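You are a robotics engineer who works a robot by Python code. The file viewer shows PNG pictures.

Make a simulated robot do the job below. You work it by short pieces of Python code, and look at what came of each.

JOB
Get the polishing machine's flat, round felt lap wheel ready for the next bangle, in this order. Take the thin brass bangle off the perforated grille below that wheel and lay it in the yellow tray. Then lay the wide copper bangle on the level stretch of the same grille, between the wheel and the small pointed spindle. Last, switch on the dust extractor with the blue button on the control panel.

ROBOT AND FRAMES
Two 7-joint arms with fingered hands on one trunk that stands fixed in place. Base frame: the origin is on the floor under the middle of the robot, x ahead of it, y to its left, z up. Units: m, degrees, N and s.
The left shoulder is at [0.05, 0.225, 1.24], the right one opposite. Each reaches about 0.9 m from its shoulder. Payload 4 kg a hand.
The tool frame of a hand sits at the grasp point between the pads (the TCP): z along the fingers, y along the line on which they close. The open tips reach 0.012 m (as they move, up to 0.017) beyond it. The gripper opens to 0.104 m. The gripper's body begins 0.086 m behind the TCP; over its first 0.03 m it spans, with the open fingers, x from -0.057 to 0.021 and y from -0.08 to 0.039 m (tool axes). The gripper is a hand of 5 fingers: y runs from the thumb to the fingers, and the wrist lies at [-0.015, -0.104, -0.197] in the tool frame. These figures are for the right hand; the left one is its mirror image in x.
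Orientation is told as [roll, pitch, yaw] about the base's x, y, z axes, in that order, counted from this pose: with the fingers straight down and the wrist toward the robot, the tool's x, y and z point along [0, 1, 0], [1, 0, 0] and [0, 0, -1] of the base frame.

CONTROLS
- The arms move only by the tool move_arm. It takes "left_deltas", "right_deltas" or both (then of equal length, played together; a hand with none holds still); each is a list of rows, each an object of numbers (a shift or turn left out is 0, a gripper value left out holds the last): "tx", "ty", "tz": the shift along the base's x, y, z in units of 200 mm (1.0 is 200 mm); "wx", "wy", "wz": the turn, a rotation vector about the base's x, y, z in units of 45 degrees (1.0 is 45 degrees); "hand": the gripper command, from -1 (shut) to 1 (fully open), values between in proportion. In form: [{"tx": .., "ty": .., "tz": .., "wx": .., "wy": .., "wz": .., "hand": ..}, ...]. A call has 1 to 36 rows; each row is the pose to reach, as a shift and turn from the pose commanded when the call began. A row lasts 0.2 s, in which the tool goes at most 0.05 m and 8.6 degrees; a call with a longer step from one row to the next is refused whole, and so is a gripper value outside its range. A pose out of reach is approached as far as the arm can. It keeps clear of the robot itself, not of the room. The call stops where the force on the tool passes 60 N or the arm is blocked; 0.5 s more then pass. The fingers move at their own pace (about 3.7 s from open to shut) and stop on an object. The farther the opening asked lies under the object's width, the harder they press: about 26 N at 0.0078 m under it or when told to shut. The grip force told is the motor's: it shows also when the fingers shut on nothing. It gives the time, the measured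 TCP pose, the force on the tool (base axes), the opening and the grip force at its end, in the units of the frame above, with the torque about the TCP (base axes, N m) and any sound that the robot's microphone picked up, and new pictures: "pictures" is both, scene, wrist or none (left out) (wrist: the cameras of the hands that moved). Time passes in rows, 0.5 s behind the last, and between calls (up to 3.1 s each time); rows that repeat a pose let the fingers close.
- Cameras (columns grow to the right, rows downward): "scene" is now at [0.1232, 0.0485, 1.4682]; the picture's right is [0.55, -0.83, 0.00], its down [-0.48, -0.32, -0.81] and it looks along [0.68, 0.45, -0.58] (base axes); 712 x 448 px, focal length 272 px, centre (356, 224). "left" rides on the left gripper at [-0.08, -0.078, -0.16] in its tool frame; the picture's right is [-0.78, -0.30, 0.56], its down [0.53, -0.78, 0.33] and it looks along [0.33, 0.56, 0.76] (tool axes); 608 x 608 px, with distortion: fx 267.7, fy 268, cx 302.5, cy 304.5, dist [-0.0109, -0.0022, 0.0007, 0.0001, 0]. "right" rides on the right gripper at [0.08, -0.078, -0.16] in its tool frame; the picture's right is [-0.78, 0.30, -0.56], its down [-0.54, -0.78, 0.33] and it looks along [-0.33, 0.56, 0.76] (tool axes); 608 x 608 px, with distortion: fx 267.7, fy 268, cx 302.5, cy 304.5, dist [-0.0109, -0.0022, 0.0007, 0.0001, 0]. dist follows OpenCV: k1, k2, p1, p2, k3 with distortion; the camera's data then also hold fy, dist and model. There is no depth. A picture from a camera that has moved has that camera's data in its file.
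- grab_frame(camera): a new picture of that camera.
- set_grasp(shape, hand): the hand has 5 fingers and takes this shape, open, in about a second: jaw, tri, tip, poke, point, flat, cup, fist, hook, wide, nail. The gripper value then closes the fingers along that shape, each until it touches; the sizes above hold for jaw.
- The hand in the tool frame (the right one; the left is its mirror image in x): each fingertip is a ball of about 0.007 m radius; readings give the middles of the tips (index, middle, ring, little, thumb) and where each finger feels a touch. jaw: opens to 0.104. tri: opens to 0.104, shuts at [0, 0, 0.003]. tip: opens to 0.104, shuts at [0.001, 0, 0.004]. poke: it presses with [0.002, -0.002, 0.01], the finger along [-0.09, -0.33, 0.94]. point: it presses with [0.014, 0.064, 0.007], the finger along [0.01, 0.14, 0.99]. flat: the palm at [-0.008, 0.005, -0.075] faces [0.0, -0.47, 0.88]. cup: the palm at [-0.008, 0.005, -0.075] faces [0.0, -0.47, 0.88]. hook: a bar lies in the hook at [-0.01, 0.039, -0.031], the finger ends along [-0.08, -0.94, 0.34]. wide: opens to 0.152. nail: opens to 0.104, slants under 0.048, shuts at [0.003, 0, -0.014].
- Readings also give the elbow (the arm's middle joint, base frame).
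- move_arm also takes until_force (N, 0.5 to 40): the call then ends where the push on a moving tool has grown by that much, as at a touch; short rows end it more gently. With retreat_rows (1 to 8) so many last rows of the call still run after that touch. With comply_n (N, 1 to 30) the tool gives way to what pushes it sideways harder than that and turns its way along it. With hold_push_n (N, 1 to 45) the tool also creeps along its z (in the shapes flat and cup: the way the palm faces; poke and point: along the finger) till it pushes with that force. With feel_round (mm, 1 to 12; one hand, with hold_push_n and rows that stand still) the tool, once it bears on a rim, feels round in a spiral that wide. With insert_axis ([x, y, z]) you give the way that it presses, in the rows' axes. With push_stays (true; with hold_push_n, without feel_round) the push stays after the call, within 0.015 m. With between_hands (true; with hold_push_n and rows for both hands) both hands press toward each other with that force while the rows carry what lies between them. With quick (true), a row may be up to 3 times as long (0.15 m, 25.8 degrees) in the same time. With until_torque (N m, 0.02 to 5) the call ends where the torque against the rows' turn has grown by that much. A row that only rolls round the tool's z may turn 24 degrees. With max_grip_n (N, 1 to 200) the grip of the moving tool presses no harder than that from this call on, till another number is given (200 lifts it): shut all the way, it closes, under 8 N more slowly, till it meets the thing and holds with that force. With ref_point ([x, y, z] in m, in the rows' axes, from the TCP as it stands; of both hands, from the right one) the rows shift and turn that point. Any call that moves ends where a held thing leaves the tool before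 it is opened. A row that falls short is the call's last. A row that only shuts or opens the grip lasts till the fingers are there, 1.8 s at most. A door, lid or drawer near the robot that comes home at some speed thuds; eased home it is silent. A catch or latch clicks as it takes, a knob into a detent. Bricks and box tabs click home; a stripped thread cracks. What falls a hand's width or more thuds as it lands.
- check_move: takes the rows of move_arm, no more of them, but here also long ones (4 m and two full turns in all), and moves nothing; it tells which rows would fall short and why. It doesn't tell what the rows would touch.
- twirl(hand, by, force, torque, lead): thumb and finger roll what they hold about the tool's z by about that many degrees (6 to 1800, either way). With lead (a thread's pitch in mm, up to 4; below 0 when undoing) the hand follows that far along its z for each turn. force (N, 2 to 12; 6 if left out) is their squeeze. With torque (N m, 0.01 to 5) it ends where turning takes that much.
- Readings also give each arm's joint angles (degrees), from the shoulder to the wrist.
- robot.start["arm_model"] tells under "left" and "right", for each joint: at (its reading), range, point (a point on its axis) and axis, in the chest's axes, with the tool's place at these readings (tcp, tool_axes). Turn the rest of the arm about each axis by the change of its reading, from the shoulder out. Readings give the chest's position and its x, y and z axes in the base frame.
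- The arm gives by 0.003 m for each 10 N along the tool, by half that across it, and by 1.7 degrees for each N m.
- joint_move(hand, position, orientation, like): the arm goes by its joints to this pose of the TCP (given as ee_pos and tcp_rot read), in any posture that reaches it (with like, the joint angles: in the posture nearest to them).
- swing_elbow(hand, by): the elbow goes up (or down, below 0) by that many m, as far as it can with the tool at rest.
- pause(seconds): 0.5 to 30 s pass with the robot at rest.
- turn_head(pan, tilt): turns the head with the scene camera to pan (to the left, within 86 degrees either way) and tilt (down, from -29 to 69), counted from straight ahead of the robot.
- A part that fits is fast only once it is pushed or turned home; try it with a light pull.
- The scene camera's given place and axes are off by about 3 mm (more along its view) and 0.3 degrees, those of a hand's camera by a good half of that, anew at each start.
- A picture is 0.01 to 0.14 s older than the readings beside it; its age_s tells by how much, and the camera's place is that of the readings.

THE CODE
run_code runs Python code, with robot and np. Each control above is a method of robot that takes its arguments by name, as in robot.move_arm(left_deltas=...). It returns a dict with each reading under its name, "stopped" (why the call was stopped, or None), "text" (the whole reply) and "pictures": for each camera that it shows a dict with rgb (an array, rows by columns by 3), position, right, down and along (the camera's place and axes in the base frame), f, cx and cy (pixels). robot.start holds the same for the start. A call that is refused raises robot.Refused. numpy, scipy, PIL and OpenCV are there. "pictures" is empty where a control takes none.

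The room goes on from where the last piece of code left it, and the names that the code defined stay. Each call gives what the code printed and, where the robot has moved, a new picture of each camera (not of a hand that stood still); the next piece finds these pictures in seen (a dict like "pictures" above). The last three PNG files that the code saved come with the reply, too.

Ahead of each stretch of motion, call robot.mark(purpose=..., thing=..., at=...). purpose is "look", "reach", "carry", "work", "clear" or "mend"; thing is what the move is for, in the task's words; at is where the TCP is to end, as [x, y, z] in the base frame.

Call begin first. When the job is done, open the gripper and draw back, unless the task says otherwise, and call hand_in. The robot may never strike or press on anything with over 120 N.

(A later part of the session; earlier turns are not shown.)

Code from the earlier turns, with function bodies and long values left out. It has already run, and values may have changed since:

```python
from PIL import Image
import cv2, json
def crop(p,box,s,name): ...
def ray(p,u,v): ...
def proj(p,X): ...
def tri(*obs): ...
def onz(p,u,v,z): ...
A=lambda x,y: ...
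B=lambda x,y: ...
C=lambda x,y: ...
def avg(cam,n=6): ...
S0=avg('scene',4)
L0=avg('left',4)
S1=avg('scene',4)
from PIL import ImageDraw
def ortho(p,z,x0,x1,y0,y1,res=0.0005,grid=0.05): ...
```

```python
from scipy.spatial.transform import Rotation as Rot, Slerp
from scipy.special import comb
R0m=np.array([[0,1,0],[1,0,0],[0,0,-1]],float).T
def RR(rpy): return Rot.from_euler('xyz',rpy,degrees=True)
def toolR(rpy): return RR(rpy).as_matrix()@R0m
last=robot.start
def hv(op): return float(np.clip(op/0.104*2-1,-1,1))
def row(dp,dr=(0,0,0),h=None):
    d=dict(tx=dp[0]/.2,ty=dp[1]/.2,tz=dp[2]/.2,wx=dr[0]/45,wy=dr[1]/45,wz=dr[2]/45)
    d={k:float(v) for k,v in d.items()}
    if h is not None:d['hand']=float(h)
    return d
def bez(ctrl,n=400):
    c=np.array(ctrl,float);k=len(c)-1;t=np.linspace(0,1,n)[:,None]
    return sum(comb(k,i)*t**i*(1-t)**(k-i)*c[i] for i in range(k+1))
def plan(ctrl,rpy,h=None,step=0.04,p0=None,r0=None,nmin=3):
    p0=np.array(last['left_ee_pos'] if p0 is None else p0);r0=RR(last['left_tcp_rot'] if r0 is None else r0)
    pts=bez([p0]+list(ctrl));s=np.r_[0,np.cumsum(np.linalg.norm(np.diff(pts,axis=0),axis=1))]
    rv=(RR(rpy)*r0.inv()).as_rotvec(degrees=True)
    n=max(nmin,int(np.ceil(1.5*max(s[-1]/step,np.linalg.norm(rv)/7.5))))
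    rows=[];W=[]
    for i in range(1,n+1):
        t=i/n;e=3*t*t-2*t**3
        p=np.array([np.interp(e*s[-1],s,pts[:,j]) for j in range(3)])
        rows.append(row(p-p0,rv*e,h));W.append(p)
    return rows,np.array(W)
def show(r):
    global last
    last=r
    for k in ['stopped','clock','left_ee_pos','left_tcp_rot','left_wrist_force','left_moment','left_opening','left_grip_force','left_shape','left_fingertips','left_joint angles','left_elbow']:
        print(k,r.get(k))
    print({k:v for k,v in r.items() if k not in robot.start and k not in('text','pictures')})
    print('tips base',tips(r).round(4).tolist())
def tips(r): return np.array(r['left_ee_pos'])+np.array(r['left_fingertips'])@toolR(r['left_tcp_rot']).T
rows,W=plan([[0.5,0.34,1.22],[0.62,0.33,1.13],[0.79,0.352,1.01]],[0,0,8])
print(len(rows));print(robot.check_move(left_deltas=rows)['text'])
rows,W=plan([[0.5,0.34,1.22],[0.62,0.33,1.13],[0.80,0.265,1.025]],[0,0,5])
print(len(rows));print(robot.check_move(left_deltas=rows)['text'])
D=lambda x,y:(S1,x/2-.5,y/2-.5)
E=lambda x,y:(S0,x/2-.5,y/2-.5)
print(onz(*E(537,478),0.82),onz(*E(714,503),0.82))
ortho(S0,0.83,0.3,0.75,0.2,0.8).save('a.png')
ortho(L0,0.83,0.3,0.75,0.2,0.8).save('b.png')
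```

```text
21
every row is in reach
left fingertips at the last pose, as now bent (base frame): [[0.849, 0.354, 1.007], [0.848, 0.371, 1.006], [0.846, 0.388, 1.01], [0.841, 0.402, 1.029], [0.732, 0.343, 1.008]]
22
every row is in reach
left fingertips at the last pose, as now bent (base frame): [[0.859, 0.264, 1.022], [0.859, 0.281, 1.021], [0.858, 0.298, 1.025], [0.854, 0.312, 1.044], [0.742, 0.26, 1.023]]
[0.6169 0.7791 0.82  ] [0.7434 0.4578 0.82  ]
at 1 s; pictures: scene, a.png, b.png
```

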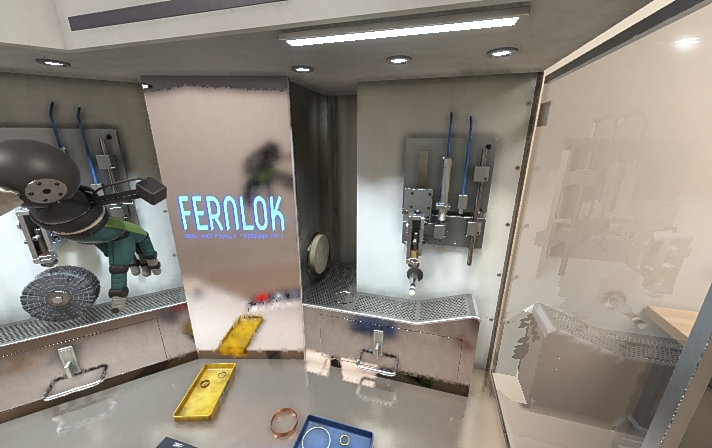

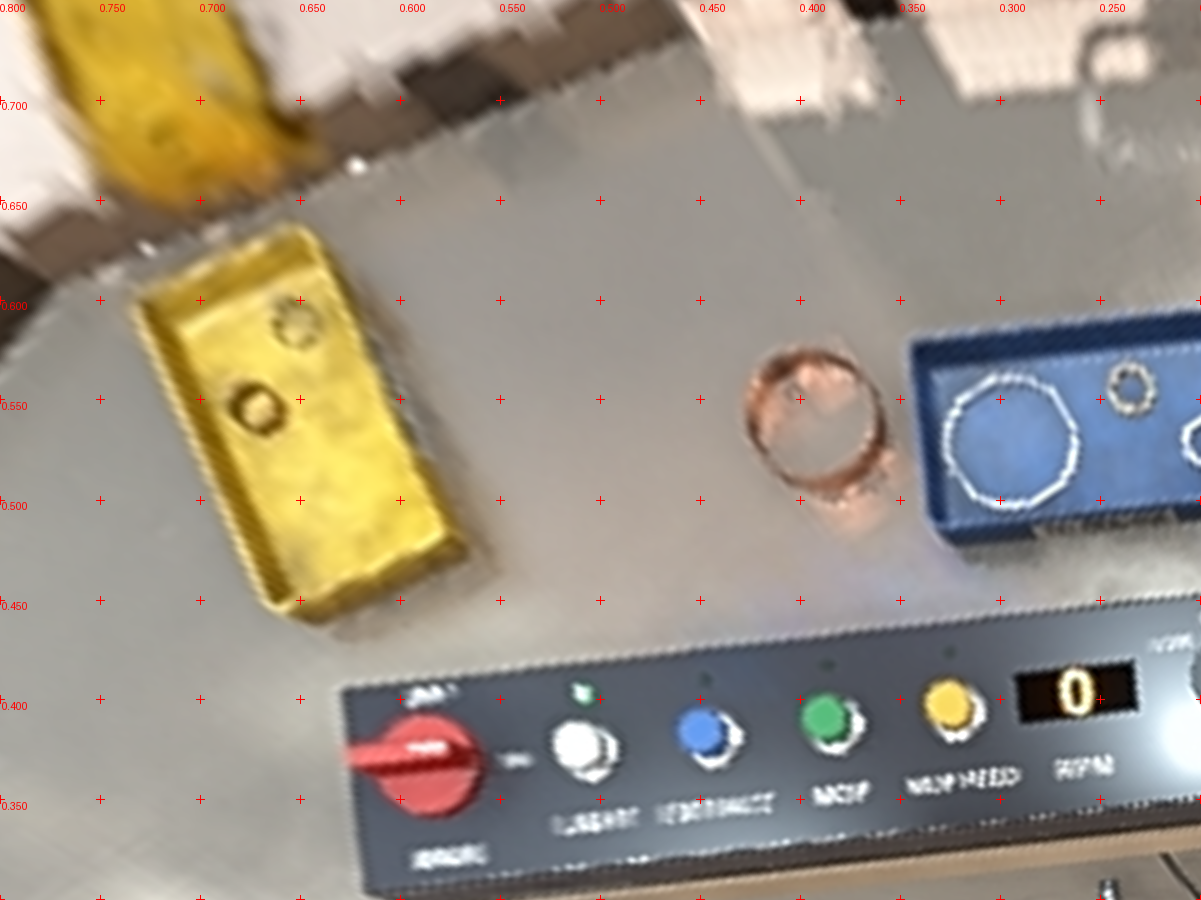

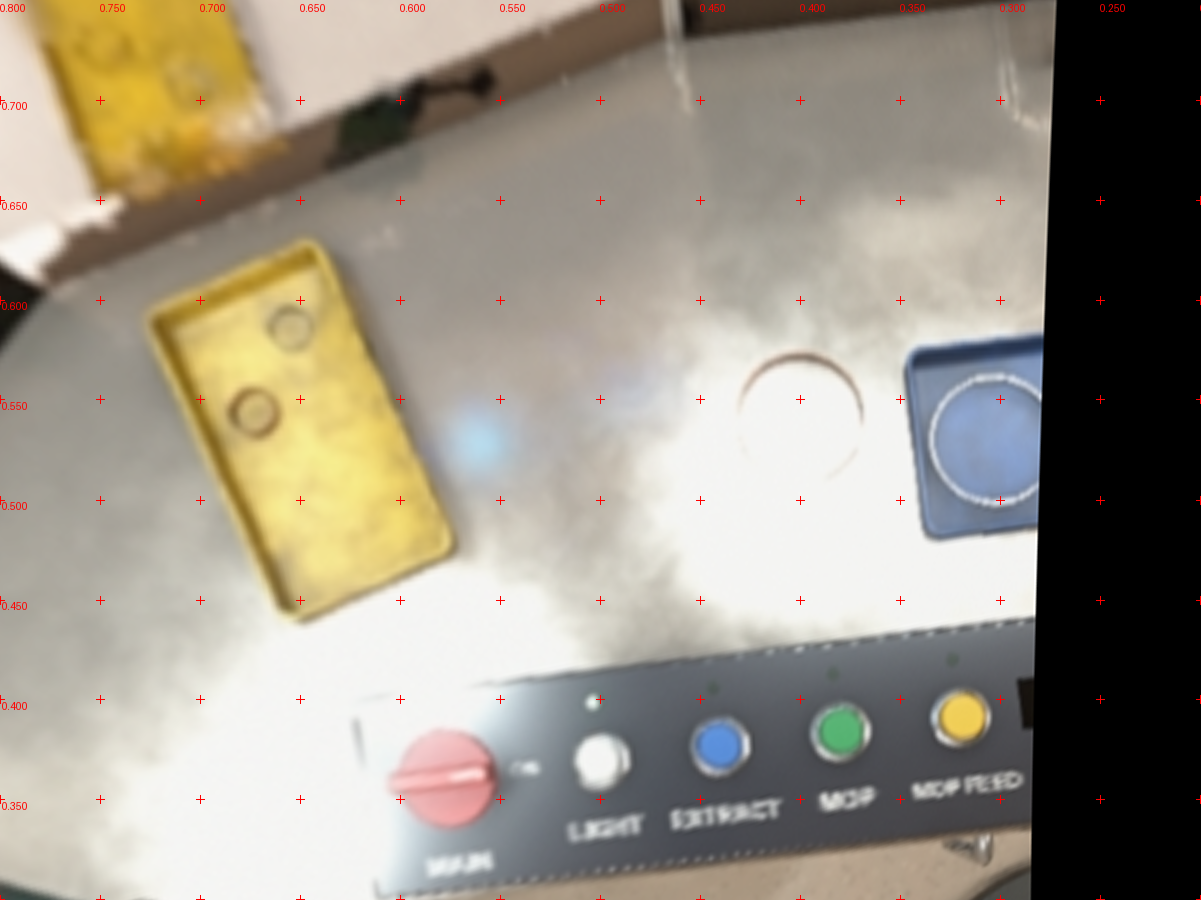

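```python
robot.mark(purpose='reach',thing='thin brass bangle',at=[0.79,0.352,1.015])
r=robot.set_grasp(shape='nail',hand='left');show(r)
rows,W=plan([[0.5,0.37,1.21],[0.64,0.335,1.12],[0.78,0.351,1.065]],[0,0,7],h=hv(0.018))
r=robot.move_arm(left_deltas=rows);show(r);print(r['text'])
L1=avg('left',4);crop(L1,(0,0,608,608),2,'a.png')
```

```text
stopped None
clock 2.1
left_ee_pos [0.3739, 0.5252, 1.2615]
left_tcp_rot [0.0, 0.0, 37.1]
left_wrist_force [-0.4, -0.1, -0.9]
left_moment [-0.01, 0.02, 0.01]
left_opening 0.104
left_grip_force 0.1
left_shape nail
left_fingertips [[0.0004, 0.0579, 0.0033], [0.009, -0.0038, -0.0465], [0.025, -0.0069, -0.0529], [0.0357, -0.0085, -0.057], [-0.0004, -0.0591, 0.0014]]
left_joint angles [39.5, 115.2, -15.3, 114.0, 90.4, -81.8, 51.2]
left_elbow [-0.0234, 0.5437, 1.3652]
{}
tips base [[0.4198, 0.5604, 1.2582], [0.3654, 0.5301, 1.308], [0.3533, 0.541, 1.3144], [0.3456, 0.5485, 1.3185], [0.327, 0.4892, 1.2601]]
stopped None
clock 7.9
left_ee_pos [0.7819, 0.3502, 1.0655]
left_tcp_rot [-0.1, -0.1, 7.1]
left_wrist_force [0.4, 0.2, 1.1]
left_moment [0.01, 0.01, -0.03]
left_opening 0.0174
left_grip_force 0.1
left_shape nail
left_fingertips [[-0.0029, 0.016, -0.0139], [0.0076, -0.0033, -0.0476], [0.0253, -0.0069, -0.0538], [0.0363, -0.0081, -0.0607], [-0.0031, -0.0168, -0.0154]]
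left_joint angles [80.2, 31.7, -58.9, 47.3, 54.4, -67.3, 18.9]
left_elbow [0.3531, 0.3951, 1.198]
{"left joints allow a turn about the tool's z of": [40.0, -60.0]}
tips base [[0.7981, 0.3493, 1.0794], [0.7776, 0.3574, 1.1131], [0.7718, 0.3745, 1.1192], [0.7693, 0.3853, 1.1261], [0.7656, 0.3451, 1.0809]]
clock: 7.9
left_ee_pos: [0.7819, 0.3502, 1.0655]
left_tcp_rot: [-0.1, -0.1, 7.1]
left_wrist_force: [0.4, 0.2, 1.1]
left_moment: [0.01, 0.01, -0.03]
left_opening: 0.0174
left_grip_force: 0.1
left_shape: nail
left_fingertips: [[-0.0029, 0.016, -0.0139], [0.0076, -0.0033, -0.0476], [0.0253, -0.0069, -0.0538], [0.0363, -0.0081, -0.0607], [-0.0031, -0.0168, -0.0154]]
left_joint angles: [80.2, 31.7, -58.9, 47.3, 54.4, -67.3, 18.9]
left_elbow: [0.3531, 0.3951, 1.198]
right_ee_pos: [0.3427, -0.4977, 1.2823]
right_tcp_rot: [-0.1, 0.0, 0.0]
right_wrist_force: [-1.0, -0.1, 0.3]
right_moment: [-0.03, 0.0, 0.03]
right_opening: 0.1038
right_grip_force: 0.1
right_shape: jaw
right_fingertips: [[0.0055, 0.0575, 0.0024], [-0.0108, 0.0597, 0.0041], [-0.0274, 0.0592, -0.0001], [-0.0433, 0.0569, -0.0199], [-0.0002, -0.0589, 0.0018]]
right_joint angles: [87.5, 100.2, -42.2, 110.9, 99.2, -95.7, 13.9]
right_elbow: [0.0025, -0.5722, 1.2575]
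left joints allow a turn about the tool's z of: [40.0, -60.0]
chest position: [0.0006, -0.0002, 1.2401]
chest axes: [[1.0, 0.0, 0.0], [0.0, 1.0, 0.0], [0.0, 0.0, 1.0]]
head pan, tilt: [22.1, 16.9]
at 8 s; pictures: scene, left, a.png
```

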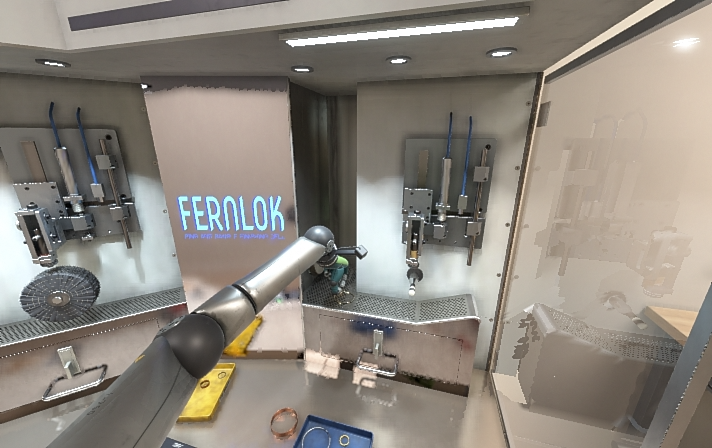

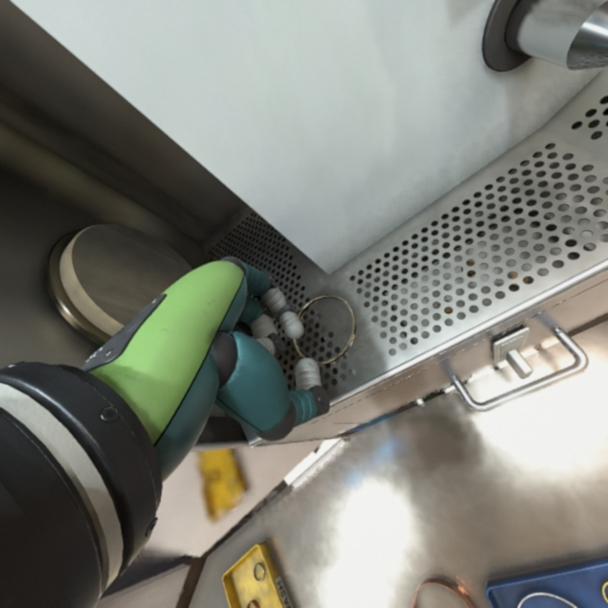

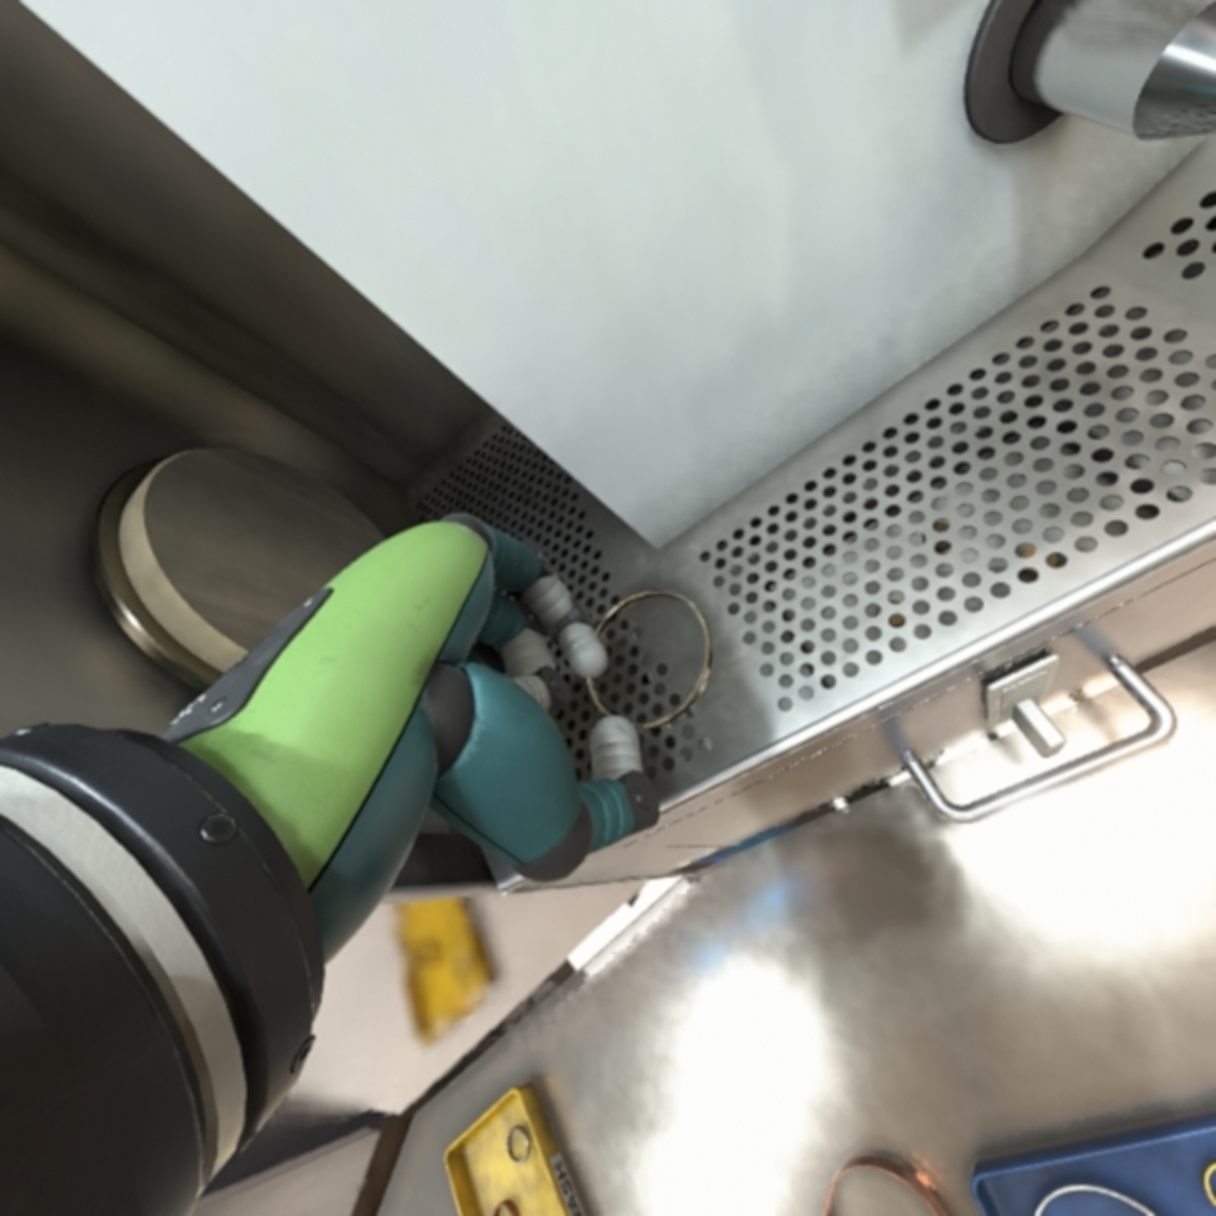

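```python
F=lambda x,y:(L1,x/2-.5,y/2-.5)
print('wallcorner',tri(F(657,548),C(714,214)))
print('brass',tri(F(648,659),C(665,305)))
print('ring2',tri(F(518,1142),C(123,883)))
print('hole',tri(F(706,556),(L0,*proj(L0,[1.1-494*.0005,0.55-468*.0005,1.02])[0])))
ortho(L1,1.02,0.73,0.90,0.28,0.45,res=0.0002,grid=0.02).save('a.png')
ortho(L0,1.02,0.73,0.90,0.28,0.45,res=0.0002,grid=0.02).save('b.png')
crop(L1,(260,260,400,420),7,'c.png')
```

```text
wallcorner (array([0.875 , 0.3356, 1.0166]), [0.0009, 0.0009])
brass (array([0.8196, 0.3553, 1.0197]), [0.0013, 0.0013])
ring2 (array([0.5935, 0.6629, 0.8104]), [0.001, 0.001])
hole (array([0.8579, 0.3143, 1.0149]), [0.0011, 0.0011])
at 8 s; pictures: a.png, b.png, c.png
```

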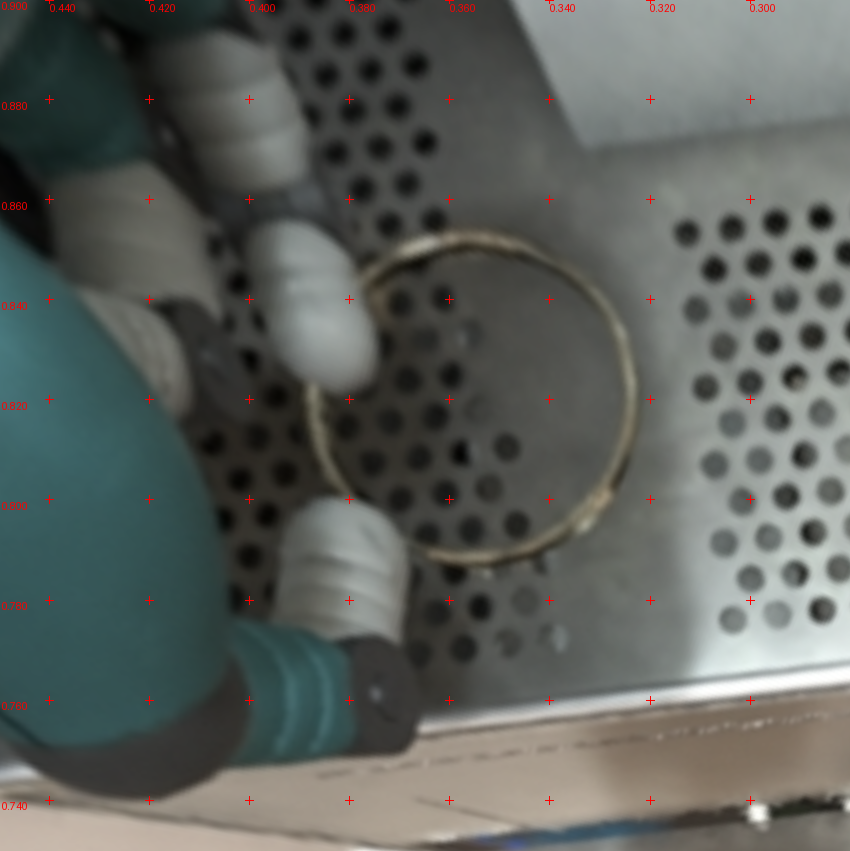

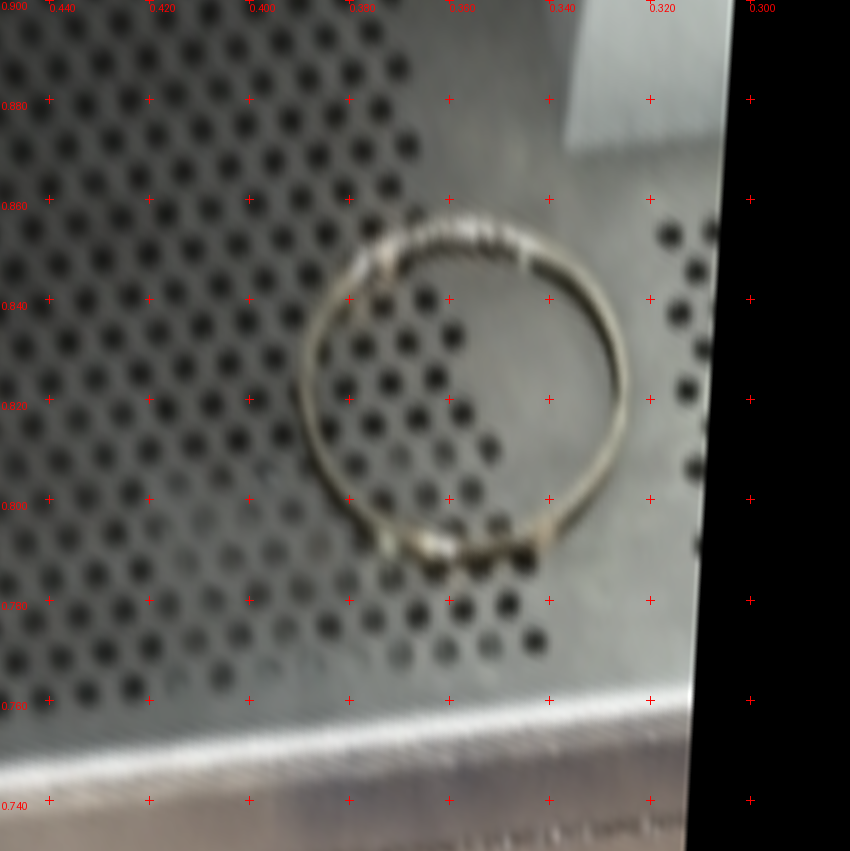

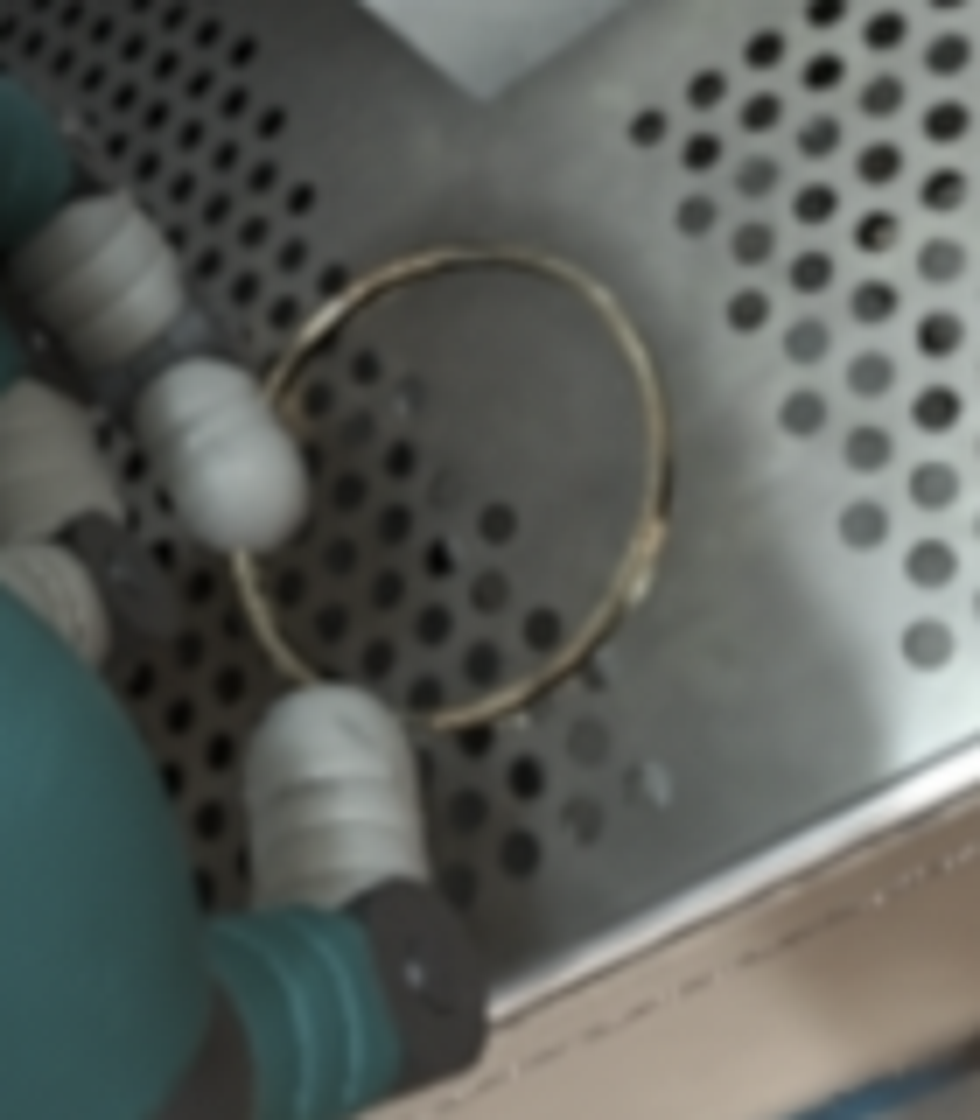

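```python
robot.mark(purpose='reach',thing='thin brass bangle',at=[0.789,0.3547,1.008])
rows,W=plan([[0.789,0.3547,1.05],[0.789,0.3547,1.018]],[0,0,7],step=0.02)
r=robot.move_arm(left_deltas=rows);show(r)
r=robot.move_arm(left_deltas=[row([0,0,-0.002*i]) for i in range(1,10)],until_force=3);show(r)
L2=avg('left',4);crop(L2,(240,260,400,420),7,'a.png')
```

```text
stopped None
clock 9.2
left_ee_pos [0.7886, 0.3544, 1.0179]
left_tcp_rot [0.0, 0.0, 6.6]
left_wrist_force [0.4, 0.3, 0.0]
left_moment [-0.03, -0.01, -0.03]
left_opening 0.0174
left_grip_force 0.1
left_shape nail
left_fingertips [[-0.0029, 0.016, -0.0139], [0.0076, -0.0033, -0.0476], [0.0253, -0.0069, -0.0538], [0.0363, -0.0081, -0.0607], [-0.0031, -0.0168, -0.0154]]
left_joint angles [76.7, 30.0, -58.4, 43.0, 54.1, -62.0, 16.4]
left_elbow [0.3565, 0.3862, 1.1777]
{"left joints allow a turn about the tool's z of": [30.0, -50.0]}
tips base [[0.8048, 0.3534, 1.0318], [0.7844, 0.3616, 1.0655], [0.7788, 0.3787, 1.0717], [0.7764, 0.3895, 1.0786], [0.7723, 0.3494, 1.0333]]
stopped stopped in row 3 (left hand): the force on the tool changed by as much as was asked; the commanded pose now lies on the row's line, as far along as the tool got
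clock 10.3
left_ee_pos [0.7878, 0.3553, 1.0163]
left_tcp_rot [0.0, -0.1, 6.6]
left_wrist_force [0.1, 0.3, 1.0]
left_moment [0.01, -0.03, -0.03]
left_opening 0.0175
left_grip_force 0.1
left_shape nail
left_fingertips [[-0.0029, 0.016, -0.0139], [0.0076, -0.0033, -0.0476], [0.0253, -0.0069, -0.0538], [0.0363, -0.0081, -0.0607], [-0.0031, -0.0168, -0.0154]]
left_joint angles [76.4, 30.2, -58.3, 43.1, 53.9, -61.8, 16.4]
left_elbow [0.3549, 0.3857, 1.1778]
{'left_touch': [[-0.0075, 0.0118, -0.0072], None, None, None, None], "left joints allow a turn about the tool's z of": [30.0, -50.0], 'stopped in row 3 (left hand)': "the force on the tool changed by as much as was asked; the commanded pose now lies on the row's line, as far along as the tool got"}
tips base [[0.804, 0.3543, 1.0302], [0.7836, 0.3625, 1.0639], [0.7779, 0.3796, 1.0701], [0.7755, 0.3904, 1.077], [0.7714, 0.3503, 1.0317]]
at 10 s; pictures: scene, left, a.png
```

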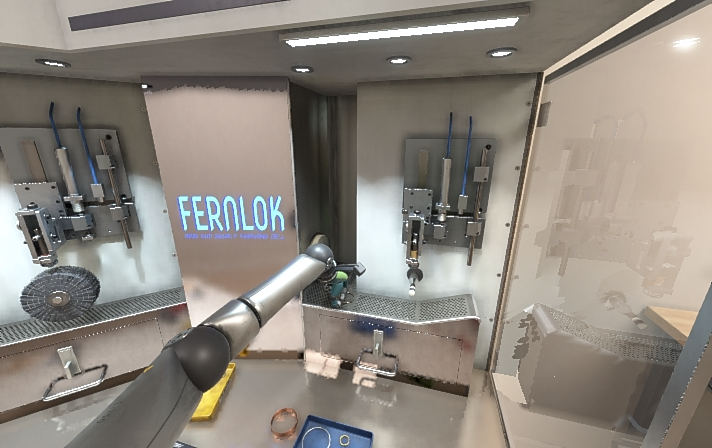

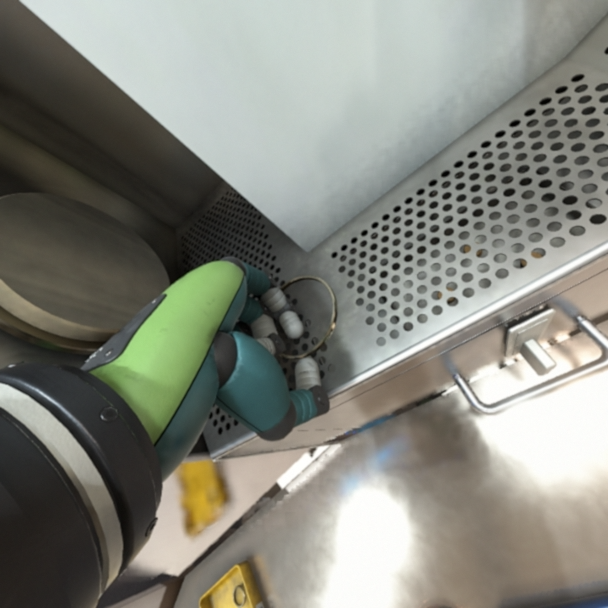

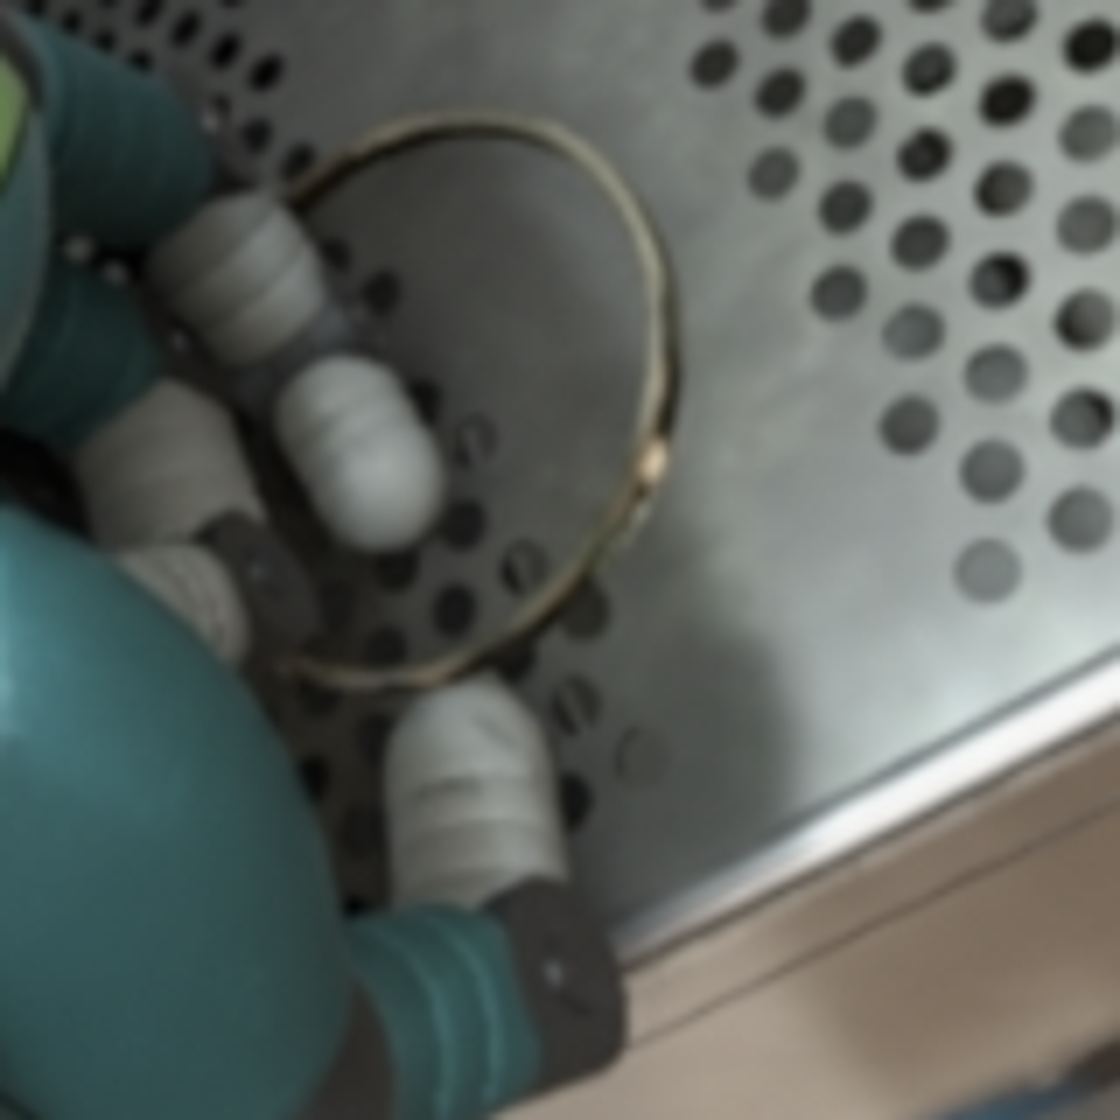

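```python
G=lambda x,y:(L2,240+x/7-.5,260+y/7-.5)
H=lambda x,y:(L1,260+x/7-.5,260+y/7-.5)
for a,b in [((714,64),(647,127)),((987,570),(927,643)),((838,293),(748,310)),((909,425),(803,413)),((1080,519),(936,563))]:
    print(tri(G(*a),H(*b)))
for z in np.arange(1.008,1.03,0.002):
    a=np.array(ortho(L1,z,0.785,0.86,0.2,0.31,res=0.0003,grid=10).convert('L')).astype(np.float32)
    b=np.array(ortho(L2,z,0.785,0.86,0.2,0.31,res=0.0003,grid=10).convert('L')).astype(np.float32)
    a-=cv2.GaussianBlur(a,(0,0),15);b-=cv2.GaussianBlur(b,(0,0),15)
    print(round(z,3),round(float(np.corrcoef(a.ravel(),b.ravel())[0,1]),3))
print((proj(L2,tips(last))-[240,260]+.5)*7)
ortho(L2,1.02,0.73,0.90,0.28,0.45,res=0.0002,grid=0.02).save('a.png')
```

```text
(array([1.0031, 0.3697, 0.7977]), [0.0019, 0.0019])
(array([0.7789, 0.3054, 1.0111]), [0.0002, 0.0002])
(array([1.0318, 0.4052, 0.6144]), [0.0048, 0.0048])
(array([0.8021, 0.3078, 1.0132]), [0.0074, 0.0074])
(array([0.827 , 0.3207, 0.8858]), [0.0038, 0.0038])
1.008 0.884
1.01 0.904
1.012 0.902
1.014 0.873
1.016 0.817
1.018 0.734
1.02 0.628
1.022 0.503
1.024 0.369
1.026 0.233
1.028 0.104
1.03 -0.009
[[ 384.11992064  487.05538133]
 [ 114.82172619  639.15158005]
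 [ -83.86164168  765.67446825]
 [-240.39969285  828.35942955]
 [ 479.14474933  786.08822762]]
at 10 s; pictures: a.png
```

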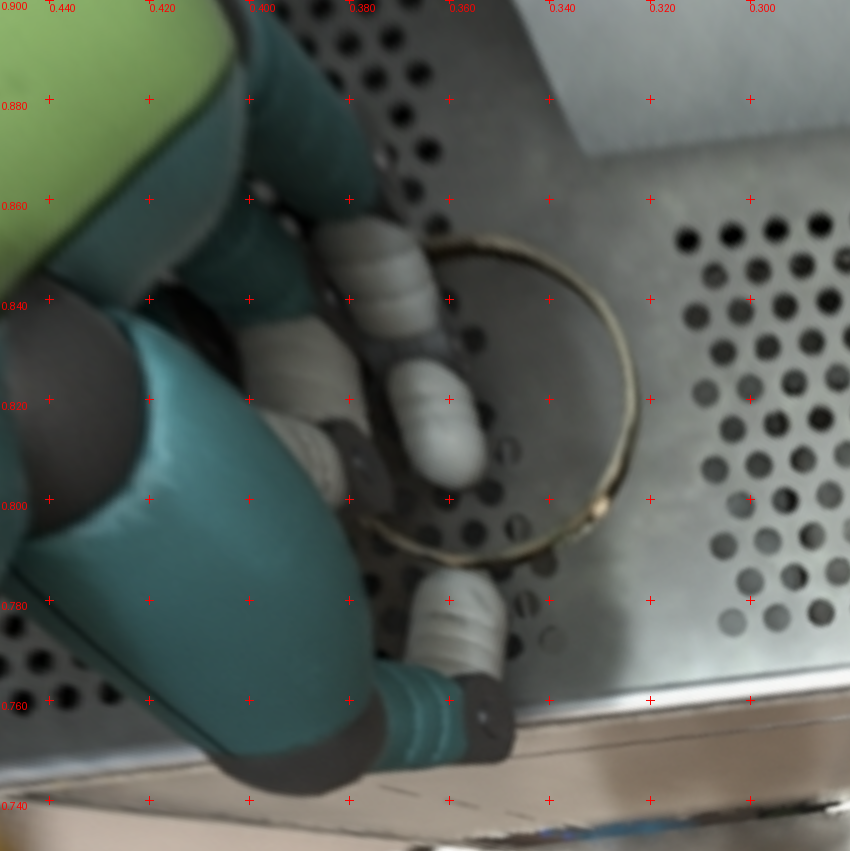

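```python
r=robot.move_arm(left_deltas=[row([0,0,0],h=-1)]*4,max_grip_n=5,hold_push_n=3);show(r)
L3=avg('left',4);crop(L3,(240,260,400,420),7,'a.png')
```

```text
stopped None
clock 12.6
left_ee_pos [0.7876, 0.3553, 1.0158]
left_tcp_rot [0.0, -0.1, 6.6]
left_wrist_force [1.6, -1.3, 2.8]
left_moment [0.0, -0.02, 0.01]
left_opening 0.0
left_grip_force 5.6
left_shape nail
left_fingertips [[-0.0038, 0.0046, -0.014], [0.0081, -0.0031, -0.0561], [0.0238, -0.0074, -0.0634], [0.0361, -0.0069, -0.0695], [-0.0034, -0.0097, -0.0166]]
left_joint angles [76.4, 30.2, -58.2, 43.2, 54.0, -61.8, 16.4]
left_elbow [0.3549, 0.3857, 1.1778]
{'left_mean force': [0.46, -0.47, 2.55], 'left_touch': [[-0.0026, 0.0006, -0.0082], None, None, None, [-0.0027, -0.0034, -0.0109]], 'right_mean force': [-0.14, 0.04, -0.01], "left joints allow a turn about the tool's z of": [30.0, -50.0]}
tips base [[0.7926, 0.3521, 1.0298], [0.7835, 0.363, 1.0719], [0.7774, 0.3781, 1.0792], [0.7765, 0.3904, 1.0853], [0.7783, 0.3508, 1.0324]]
at 13 s; pictures: scene, left, a.png
```

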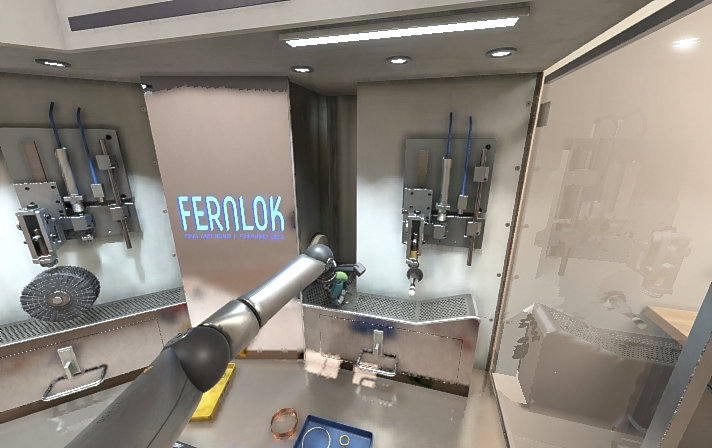

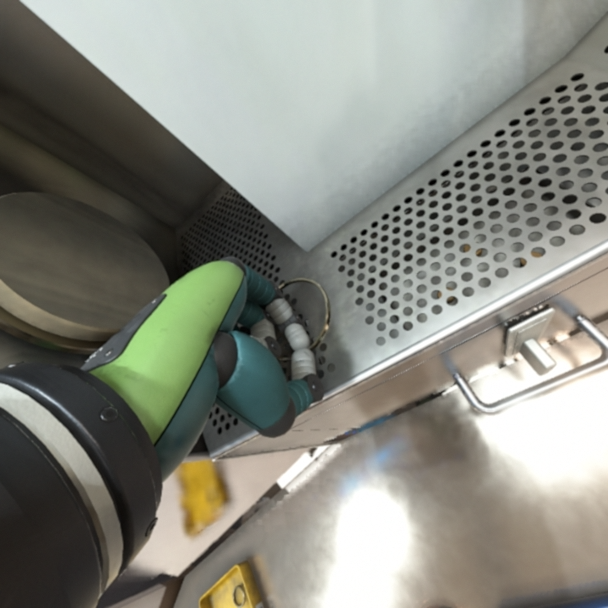

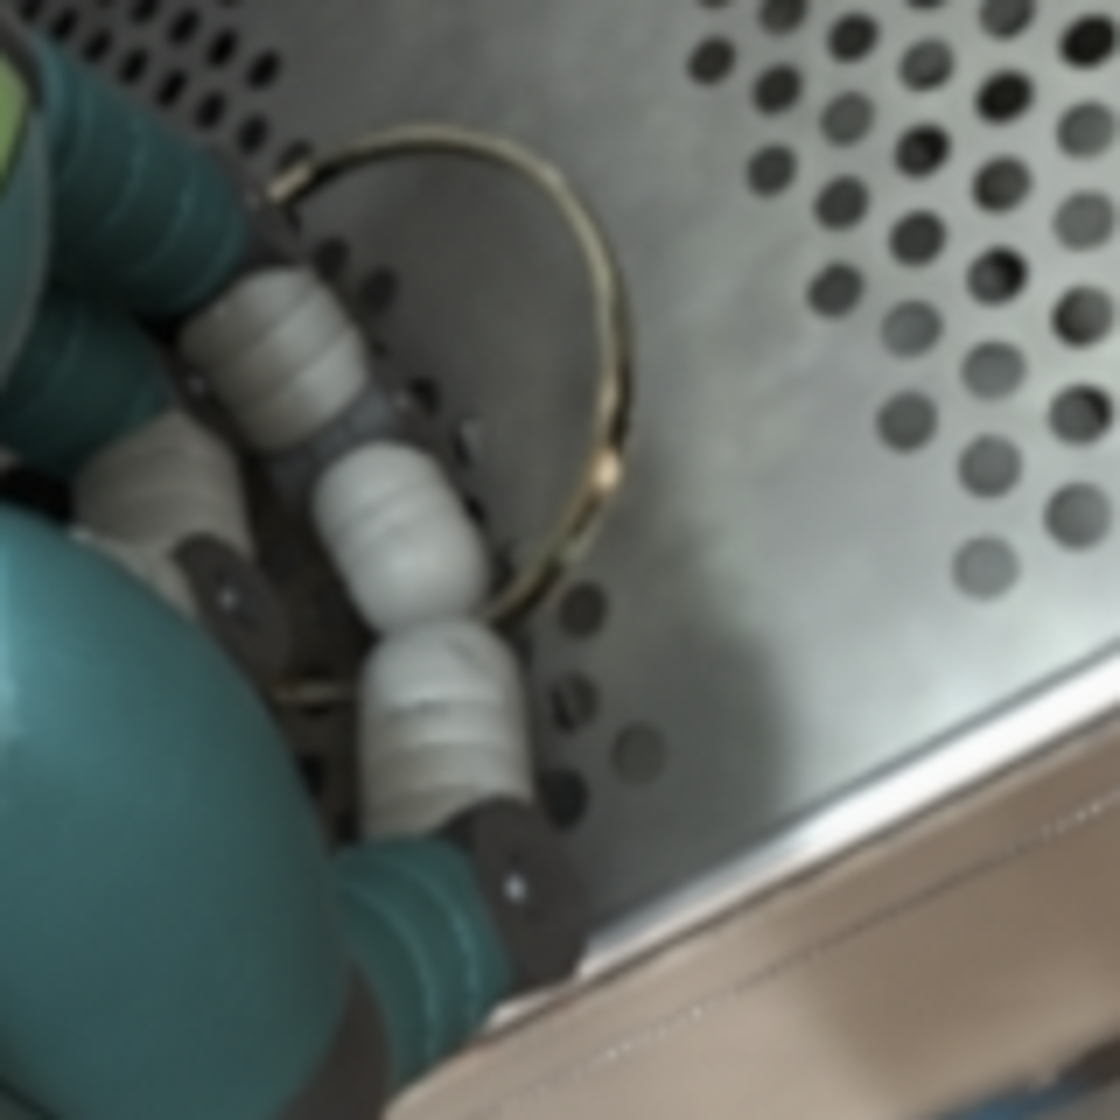

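```python
robot.mark(purpose='carry',thing='thin brass bangle',at=[0.483,0.618,0.825])
r=robot.move_arm(left_deltas=[row([0,0,z]) for z in (0.004,0.012,0.020,0.028,0.036)]);show(r)
L4=avg('left',4);crop(L4,(240,260,400,420),7,'a.png')
S4=avg('scene',4);crop(S4,(300,240,400,330),10,'b.png')
```

```text
stopped None
clock 13.8
left_ee_pos [0.7866, 0.3568, 1.0509]
left_tcp_rot [0.0, -0.1, 6.6]
left_wrist_force [-0.1, 0.3, -0.2]
left_moment [0.0, 0.03, -0.01]
left_opening 0.0
left_grip_force 4.9
left_shape nail
left_fingertips [[-0.0038, 0.0046, -0.014], [0.0076, -0.0022, -0.0567], [0.025, -0.0059, -0.0632], [0.0366, -0.0057, -0.0687], [-0.0026, -0.0093, -0.0158]]
left_joint angles [79.2, 30.4, -57.4, 43.7, 54.0, -65.3, 15.9]
left_elbow [0.358, 0.3854, 1.1902]
{'left_touch': [[0.0003, -0.0012, -0.0082], None, None, None, [-0.0006, -0.0034, -0.0077]], "left joints allow a turn about the tool's z of": [30.0, -50.0]}
tips base [[0.7916, 0.3536, 1.0649], [0.7834, 0.3641, 1.1076], [0.7778, 0.3809, 1.1141], [0.7766, 0.3925, 1.1196], [0.7776, 0.3531, 1.0667]]
at 14 s; pictures: scene, left, a.png, b.png
```

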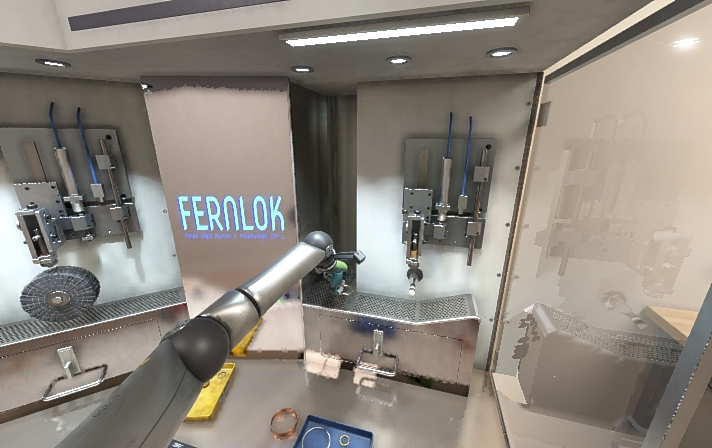

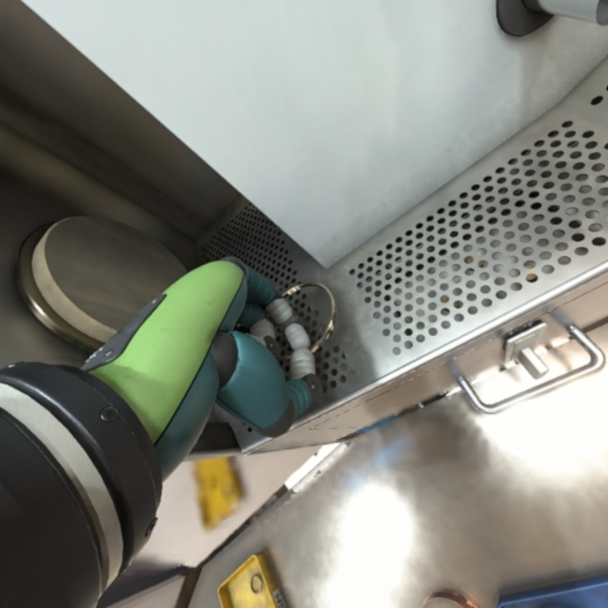

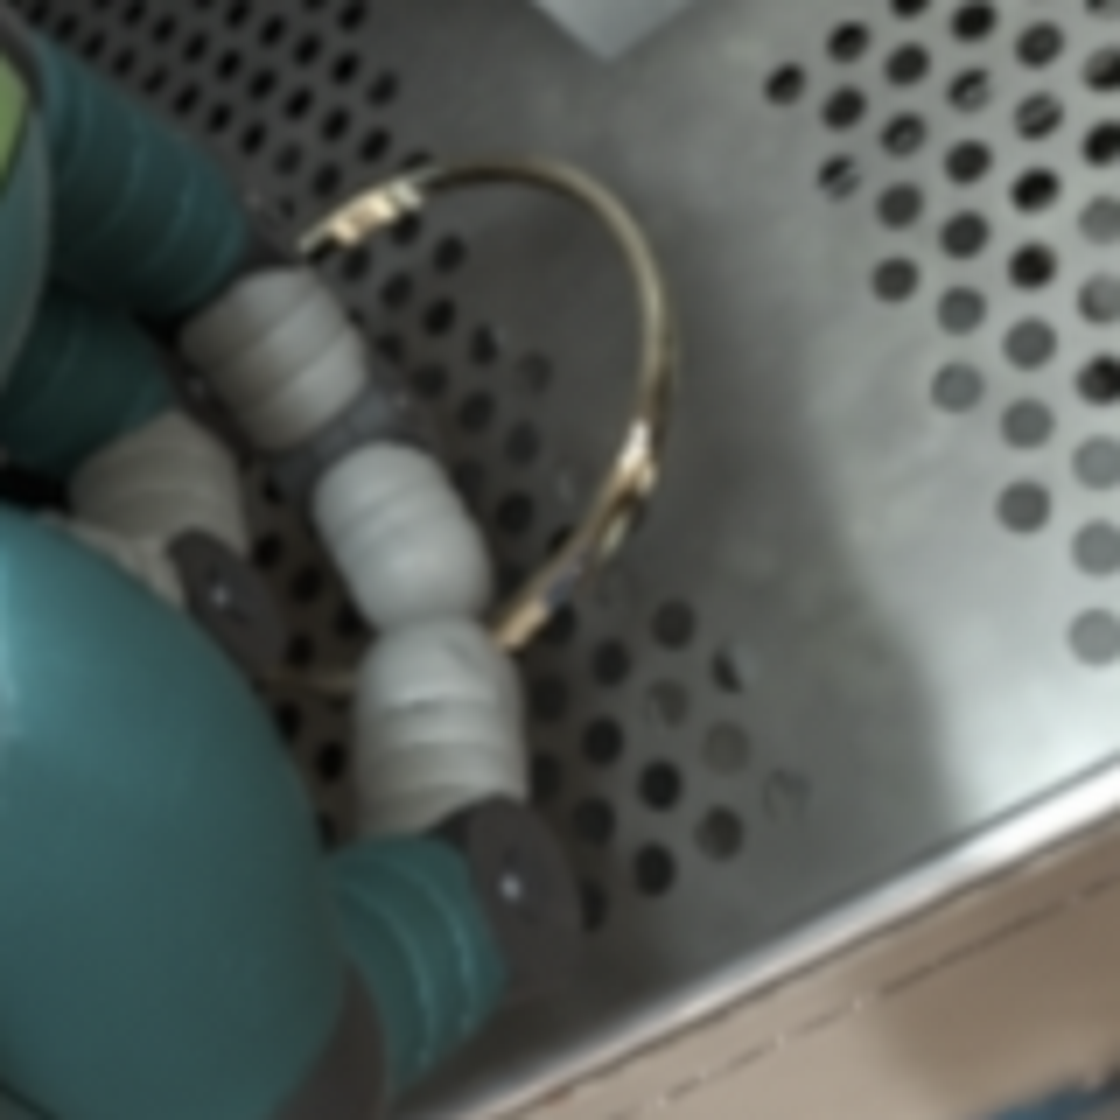

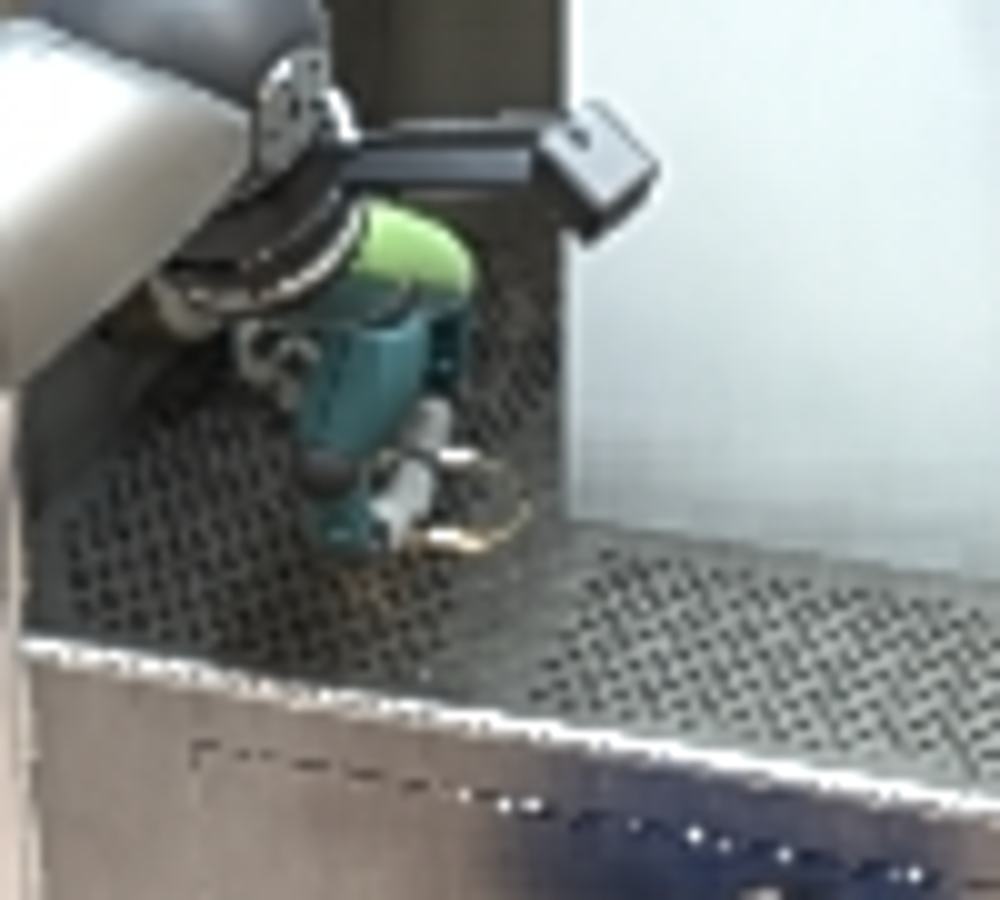

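```python
from scipy.optimize import least_squares
def circ(q,Rr,n=720):
    t=np.linspace(0,2*np.pi,n);M=Rot.from_euler('xy',q[3:5]).as_matrix()
    return q[:3]+Rr*np.stack([np.cos(t),np.sin(t),0*t],1)@M.T
def fitring(obs,q0,Rr,prior=None):
    def f(q):
        c=circ(q,Rr);res=[]
        for p,uv,w in obs:
            pr=proj(p,c)
            res+=[w*np.min(np.linalg.norm(pr-u,axis=1)) for u in uv]
        if prior is not None: res+=list(prior(q,c))
        return res
    s=least_squares(f,q0,x_scale=[.01,.01,.01,.3,.3],diff_step=1e-4);return s.x,np.sqrt(np.mean(s.fun**2))
uv=np.array([(310,245),(380,205),(450,175),(510,168),(570,183),(620,235),(655,310),(655,400),(625,490),(570,578),(510,635),(330,685),(275,680)])/7+[239.5,259.5]
uvs=np.array([(455,455),(500,467),(528,505),(480,545),(430,538),(378,465)])/10+[299.5,239.5]
pin=np.array(last['left_ee_pos'])+toolR(last['left_tcp_rot'])@[-0.003,-0.002,-0.008]
q,e=fitring([(L4,uv,1)],np.array([0.815,0.357,1.05,0.01,0.2]),0.0315,prior=lambda q,c:[np.min(np.linalg.norm(c-pin,axis=1))*500])
print(q[:3],np.degrees(q[3:]),e,pin,circ(q,0.0315)[:,2].min())
# tray corners from L0 + S0 + L1
print(tri(F(447,1150),C(45,876)),tri(F(524,1087),C(151,835)))
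print(tri(F(447,1150),C(45,876),B(314,119)),tri(F(524,1087),C(151,835),B(438,129)))
L4b=avg('left',2);print(np.abs(L4b['rgb'][280:350,290:340].astype(float)-L4['rgb'][280:350,290:340]).mean())
```

```text
[0.81815694 0.35677839 1.05367848] [3.00207329 8.81662396] 0.6457098768072078 [0.7849442 0.3535884 1.0588965] 1.0485826117395984
(array([0.5939, 0.7288, 0.8233]), [0.0007, 0.0007]) (array([0.6301, 0.64  , 0.8236]), [0.0021, 0.0021])
(array([0.5942, 0.7263, 0.8299]), [0.004, 0.0022, 0.0048]) (array([0.6302, 0.6367, 0.8342]), [0.0065, 0.0033, 0.0068])
3.494095238095238
at 14 s; pictures: none, as the robot has not moved
```

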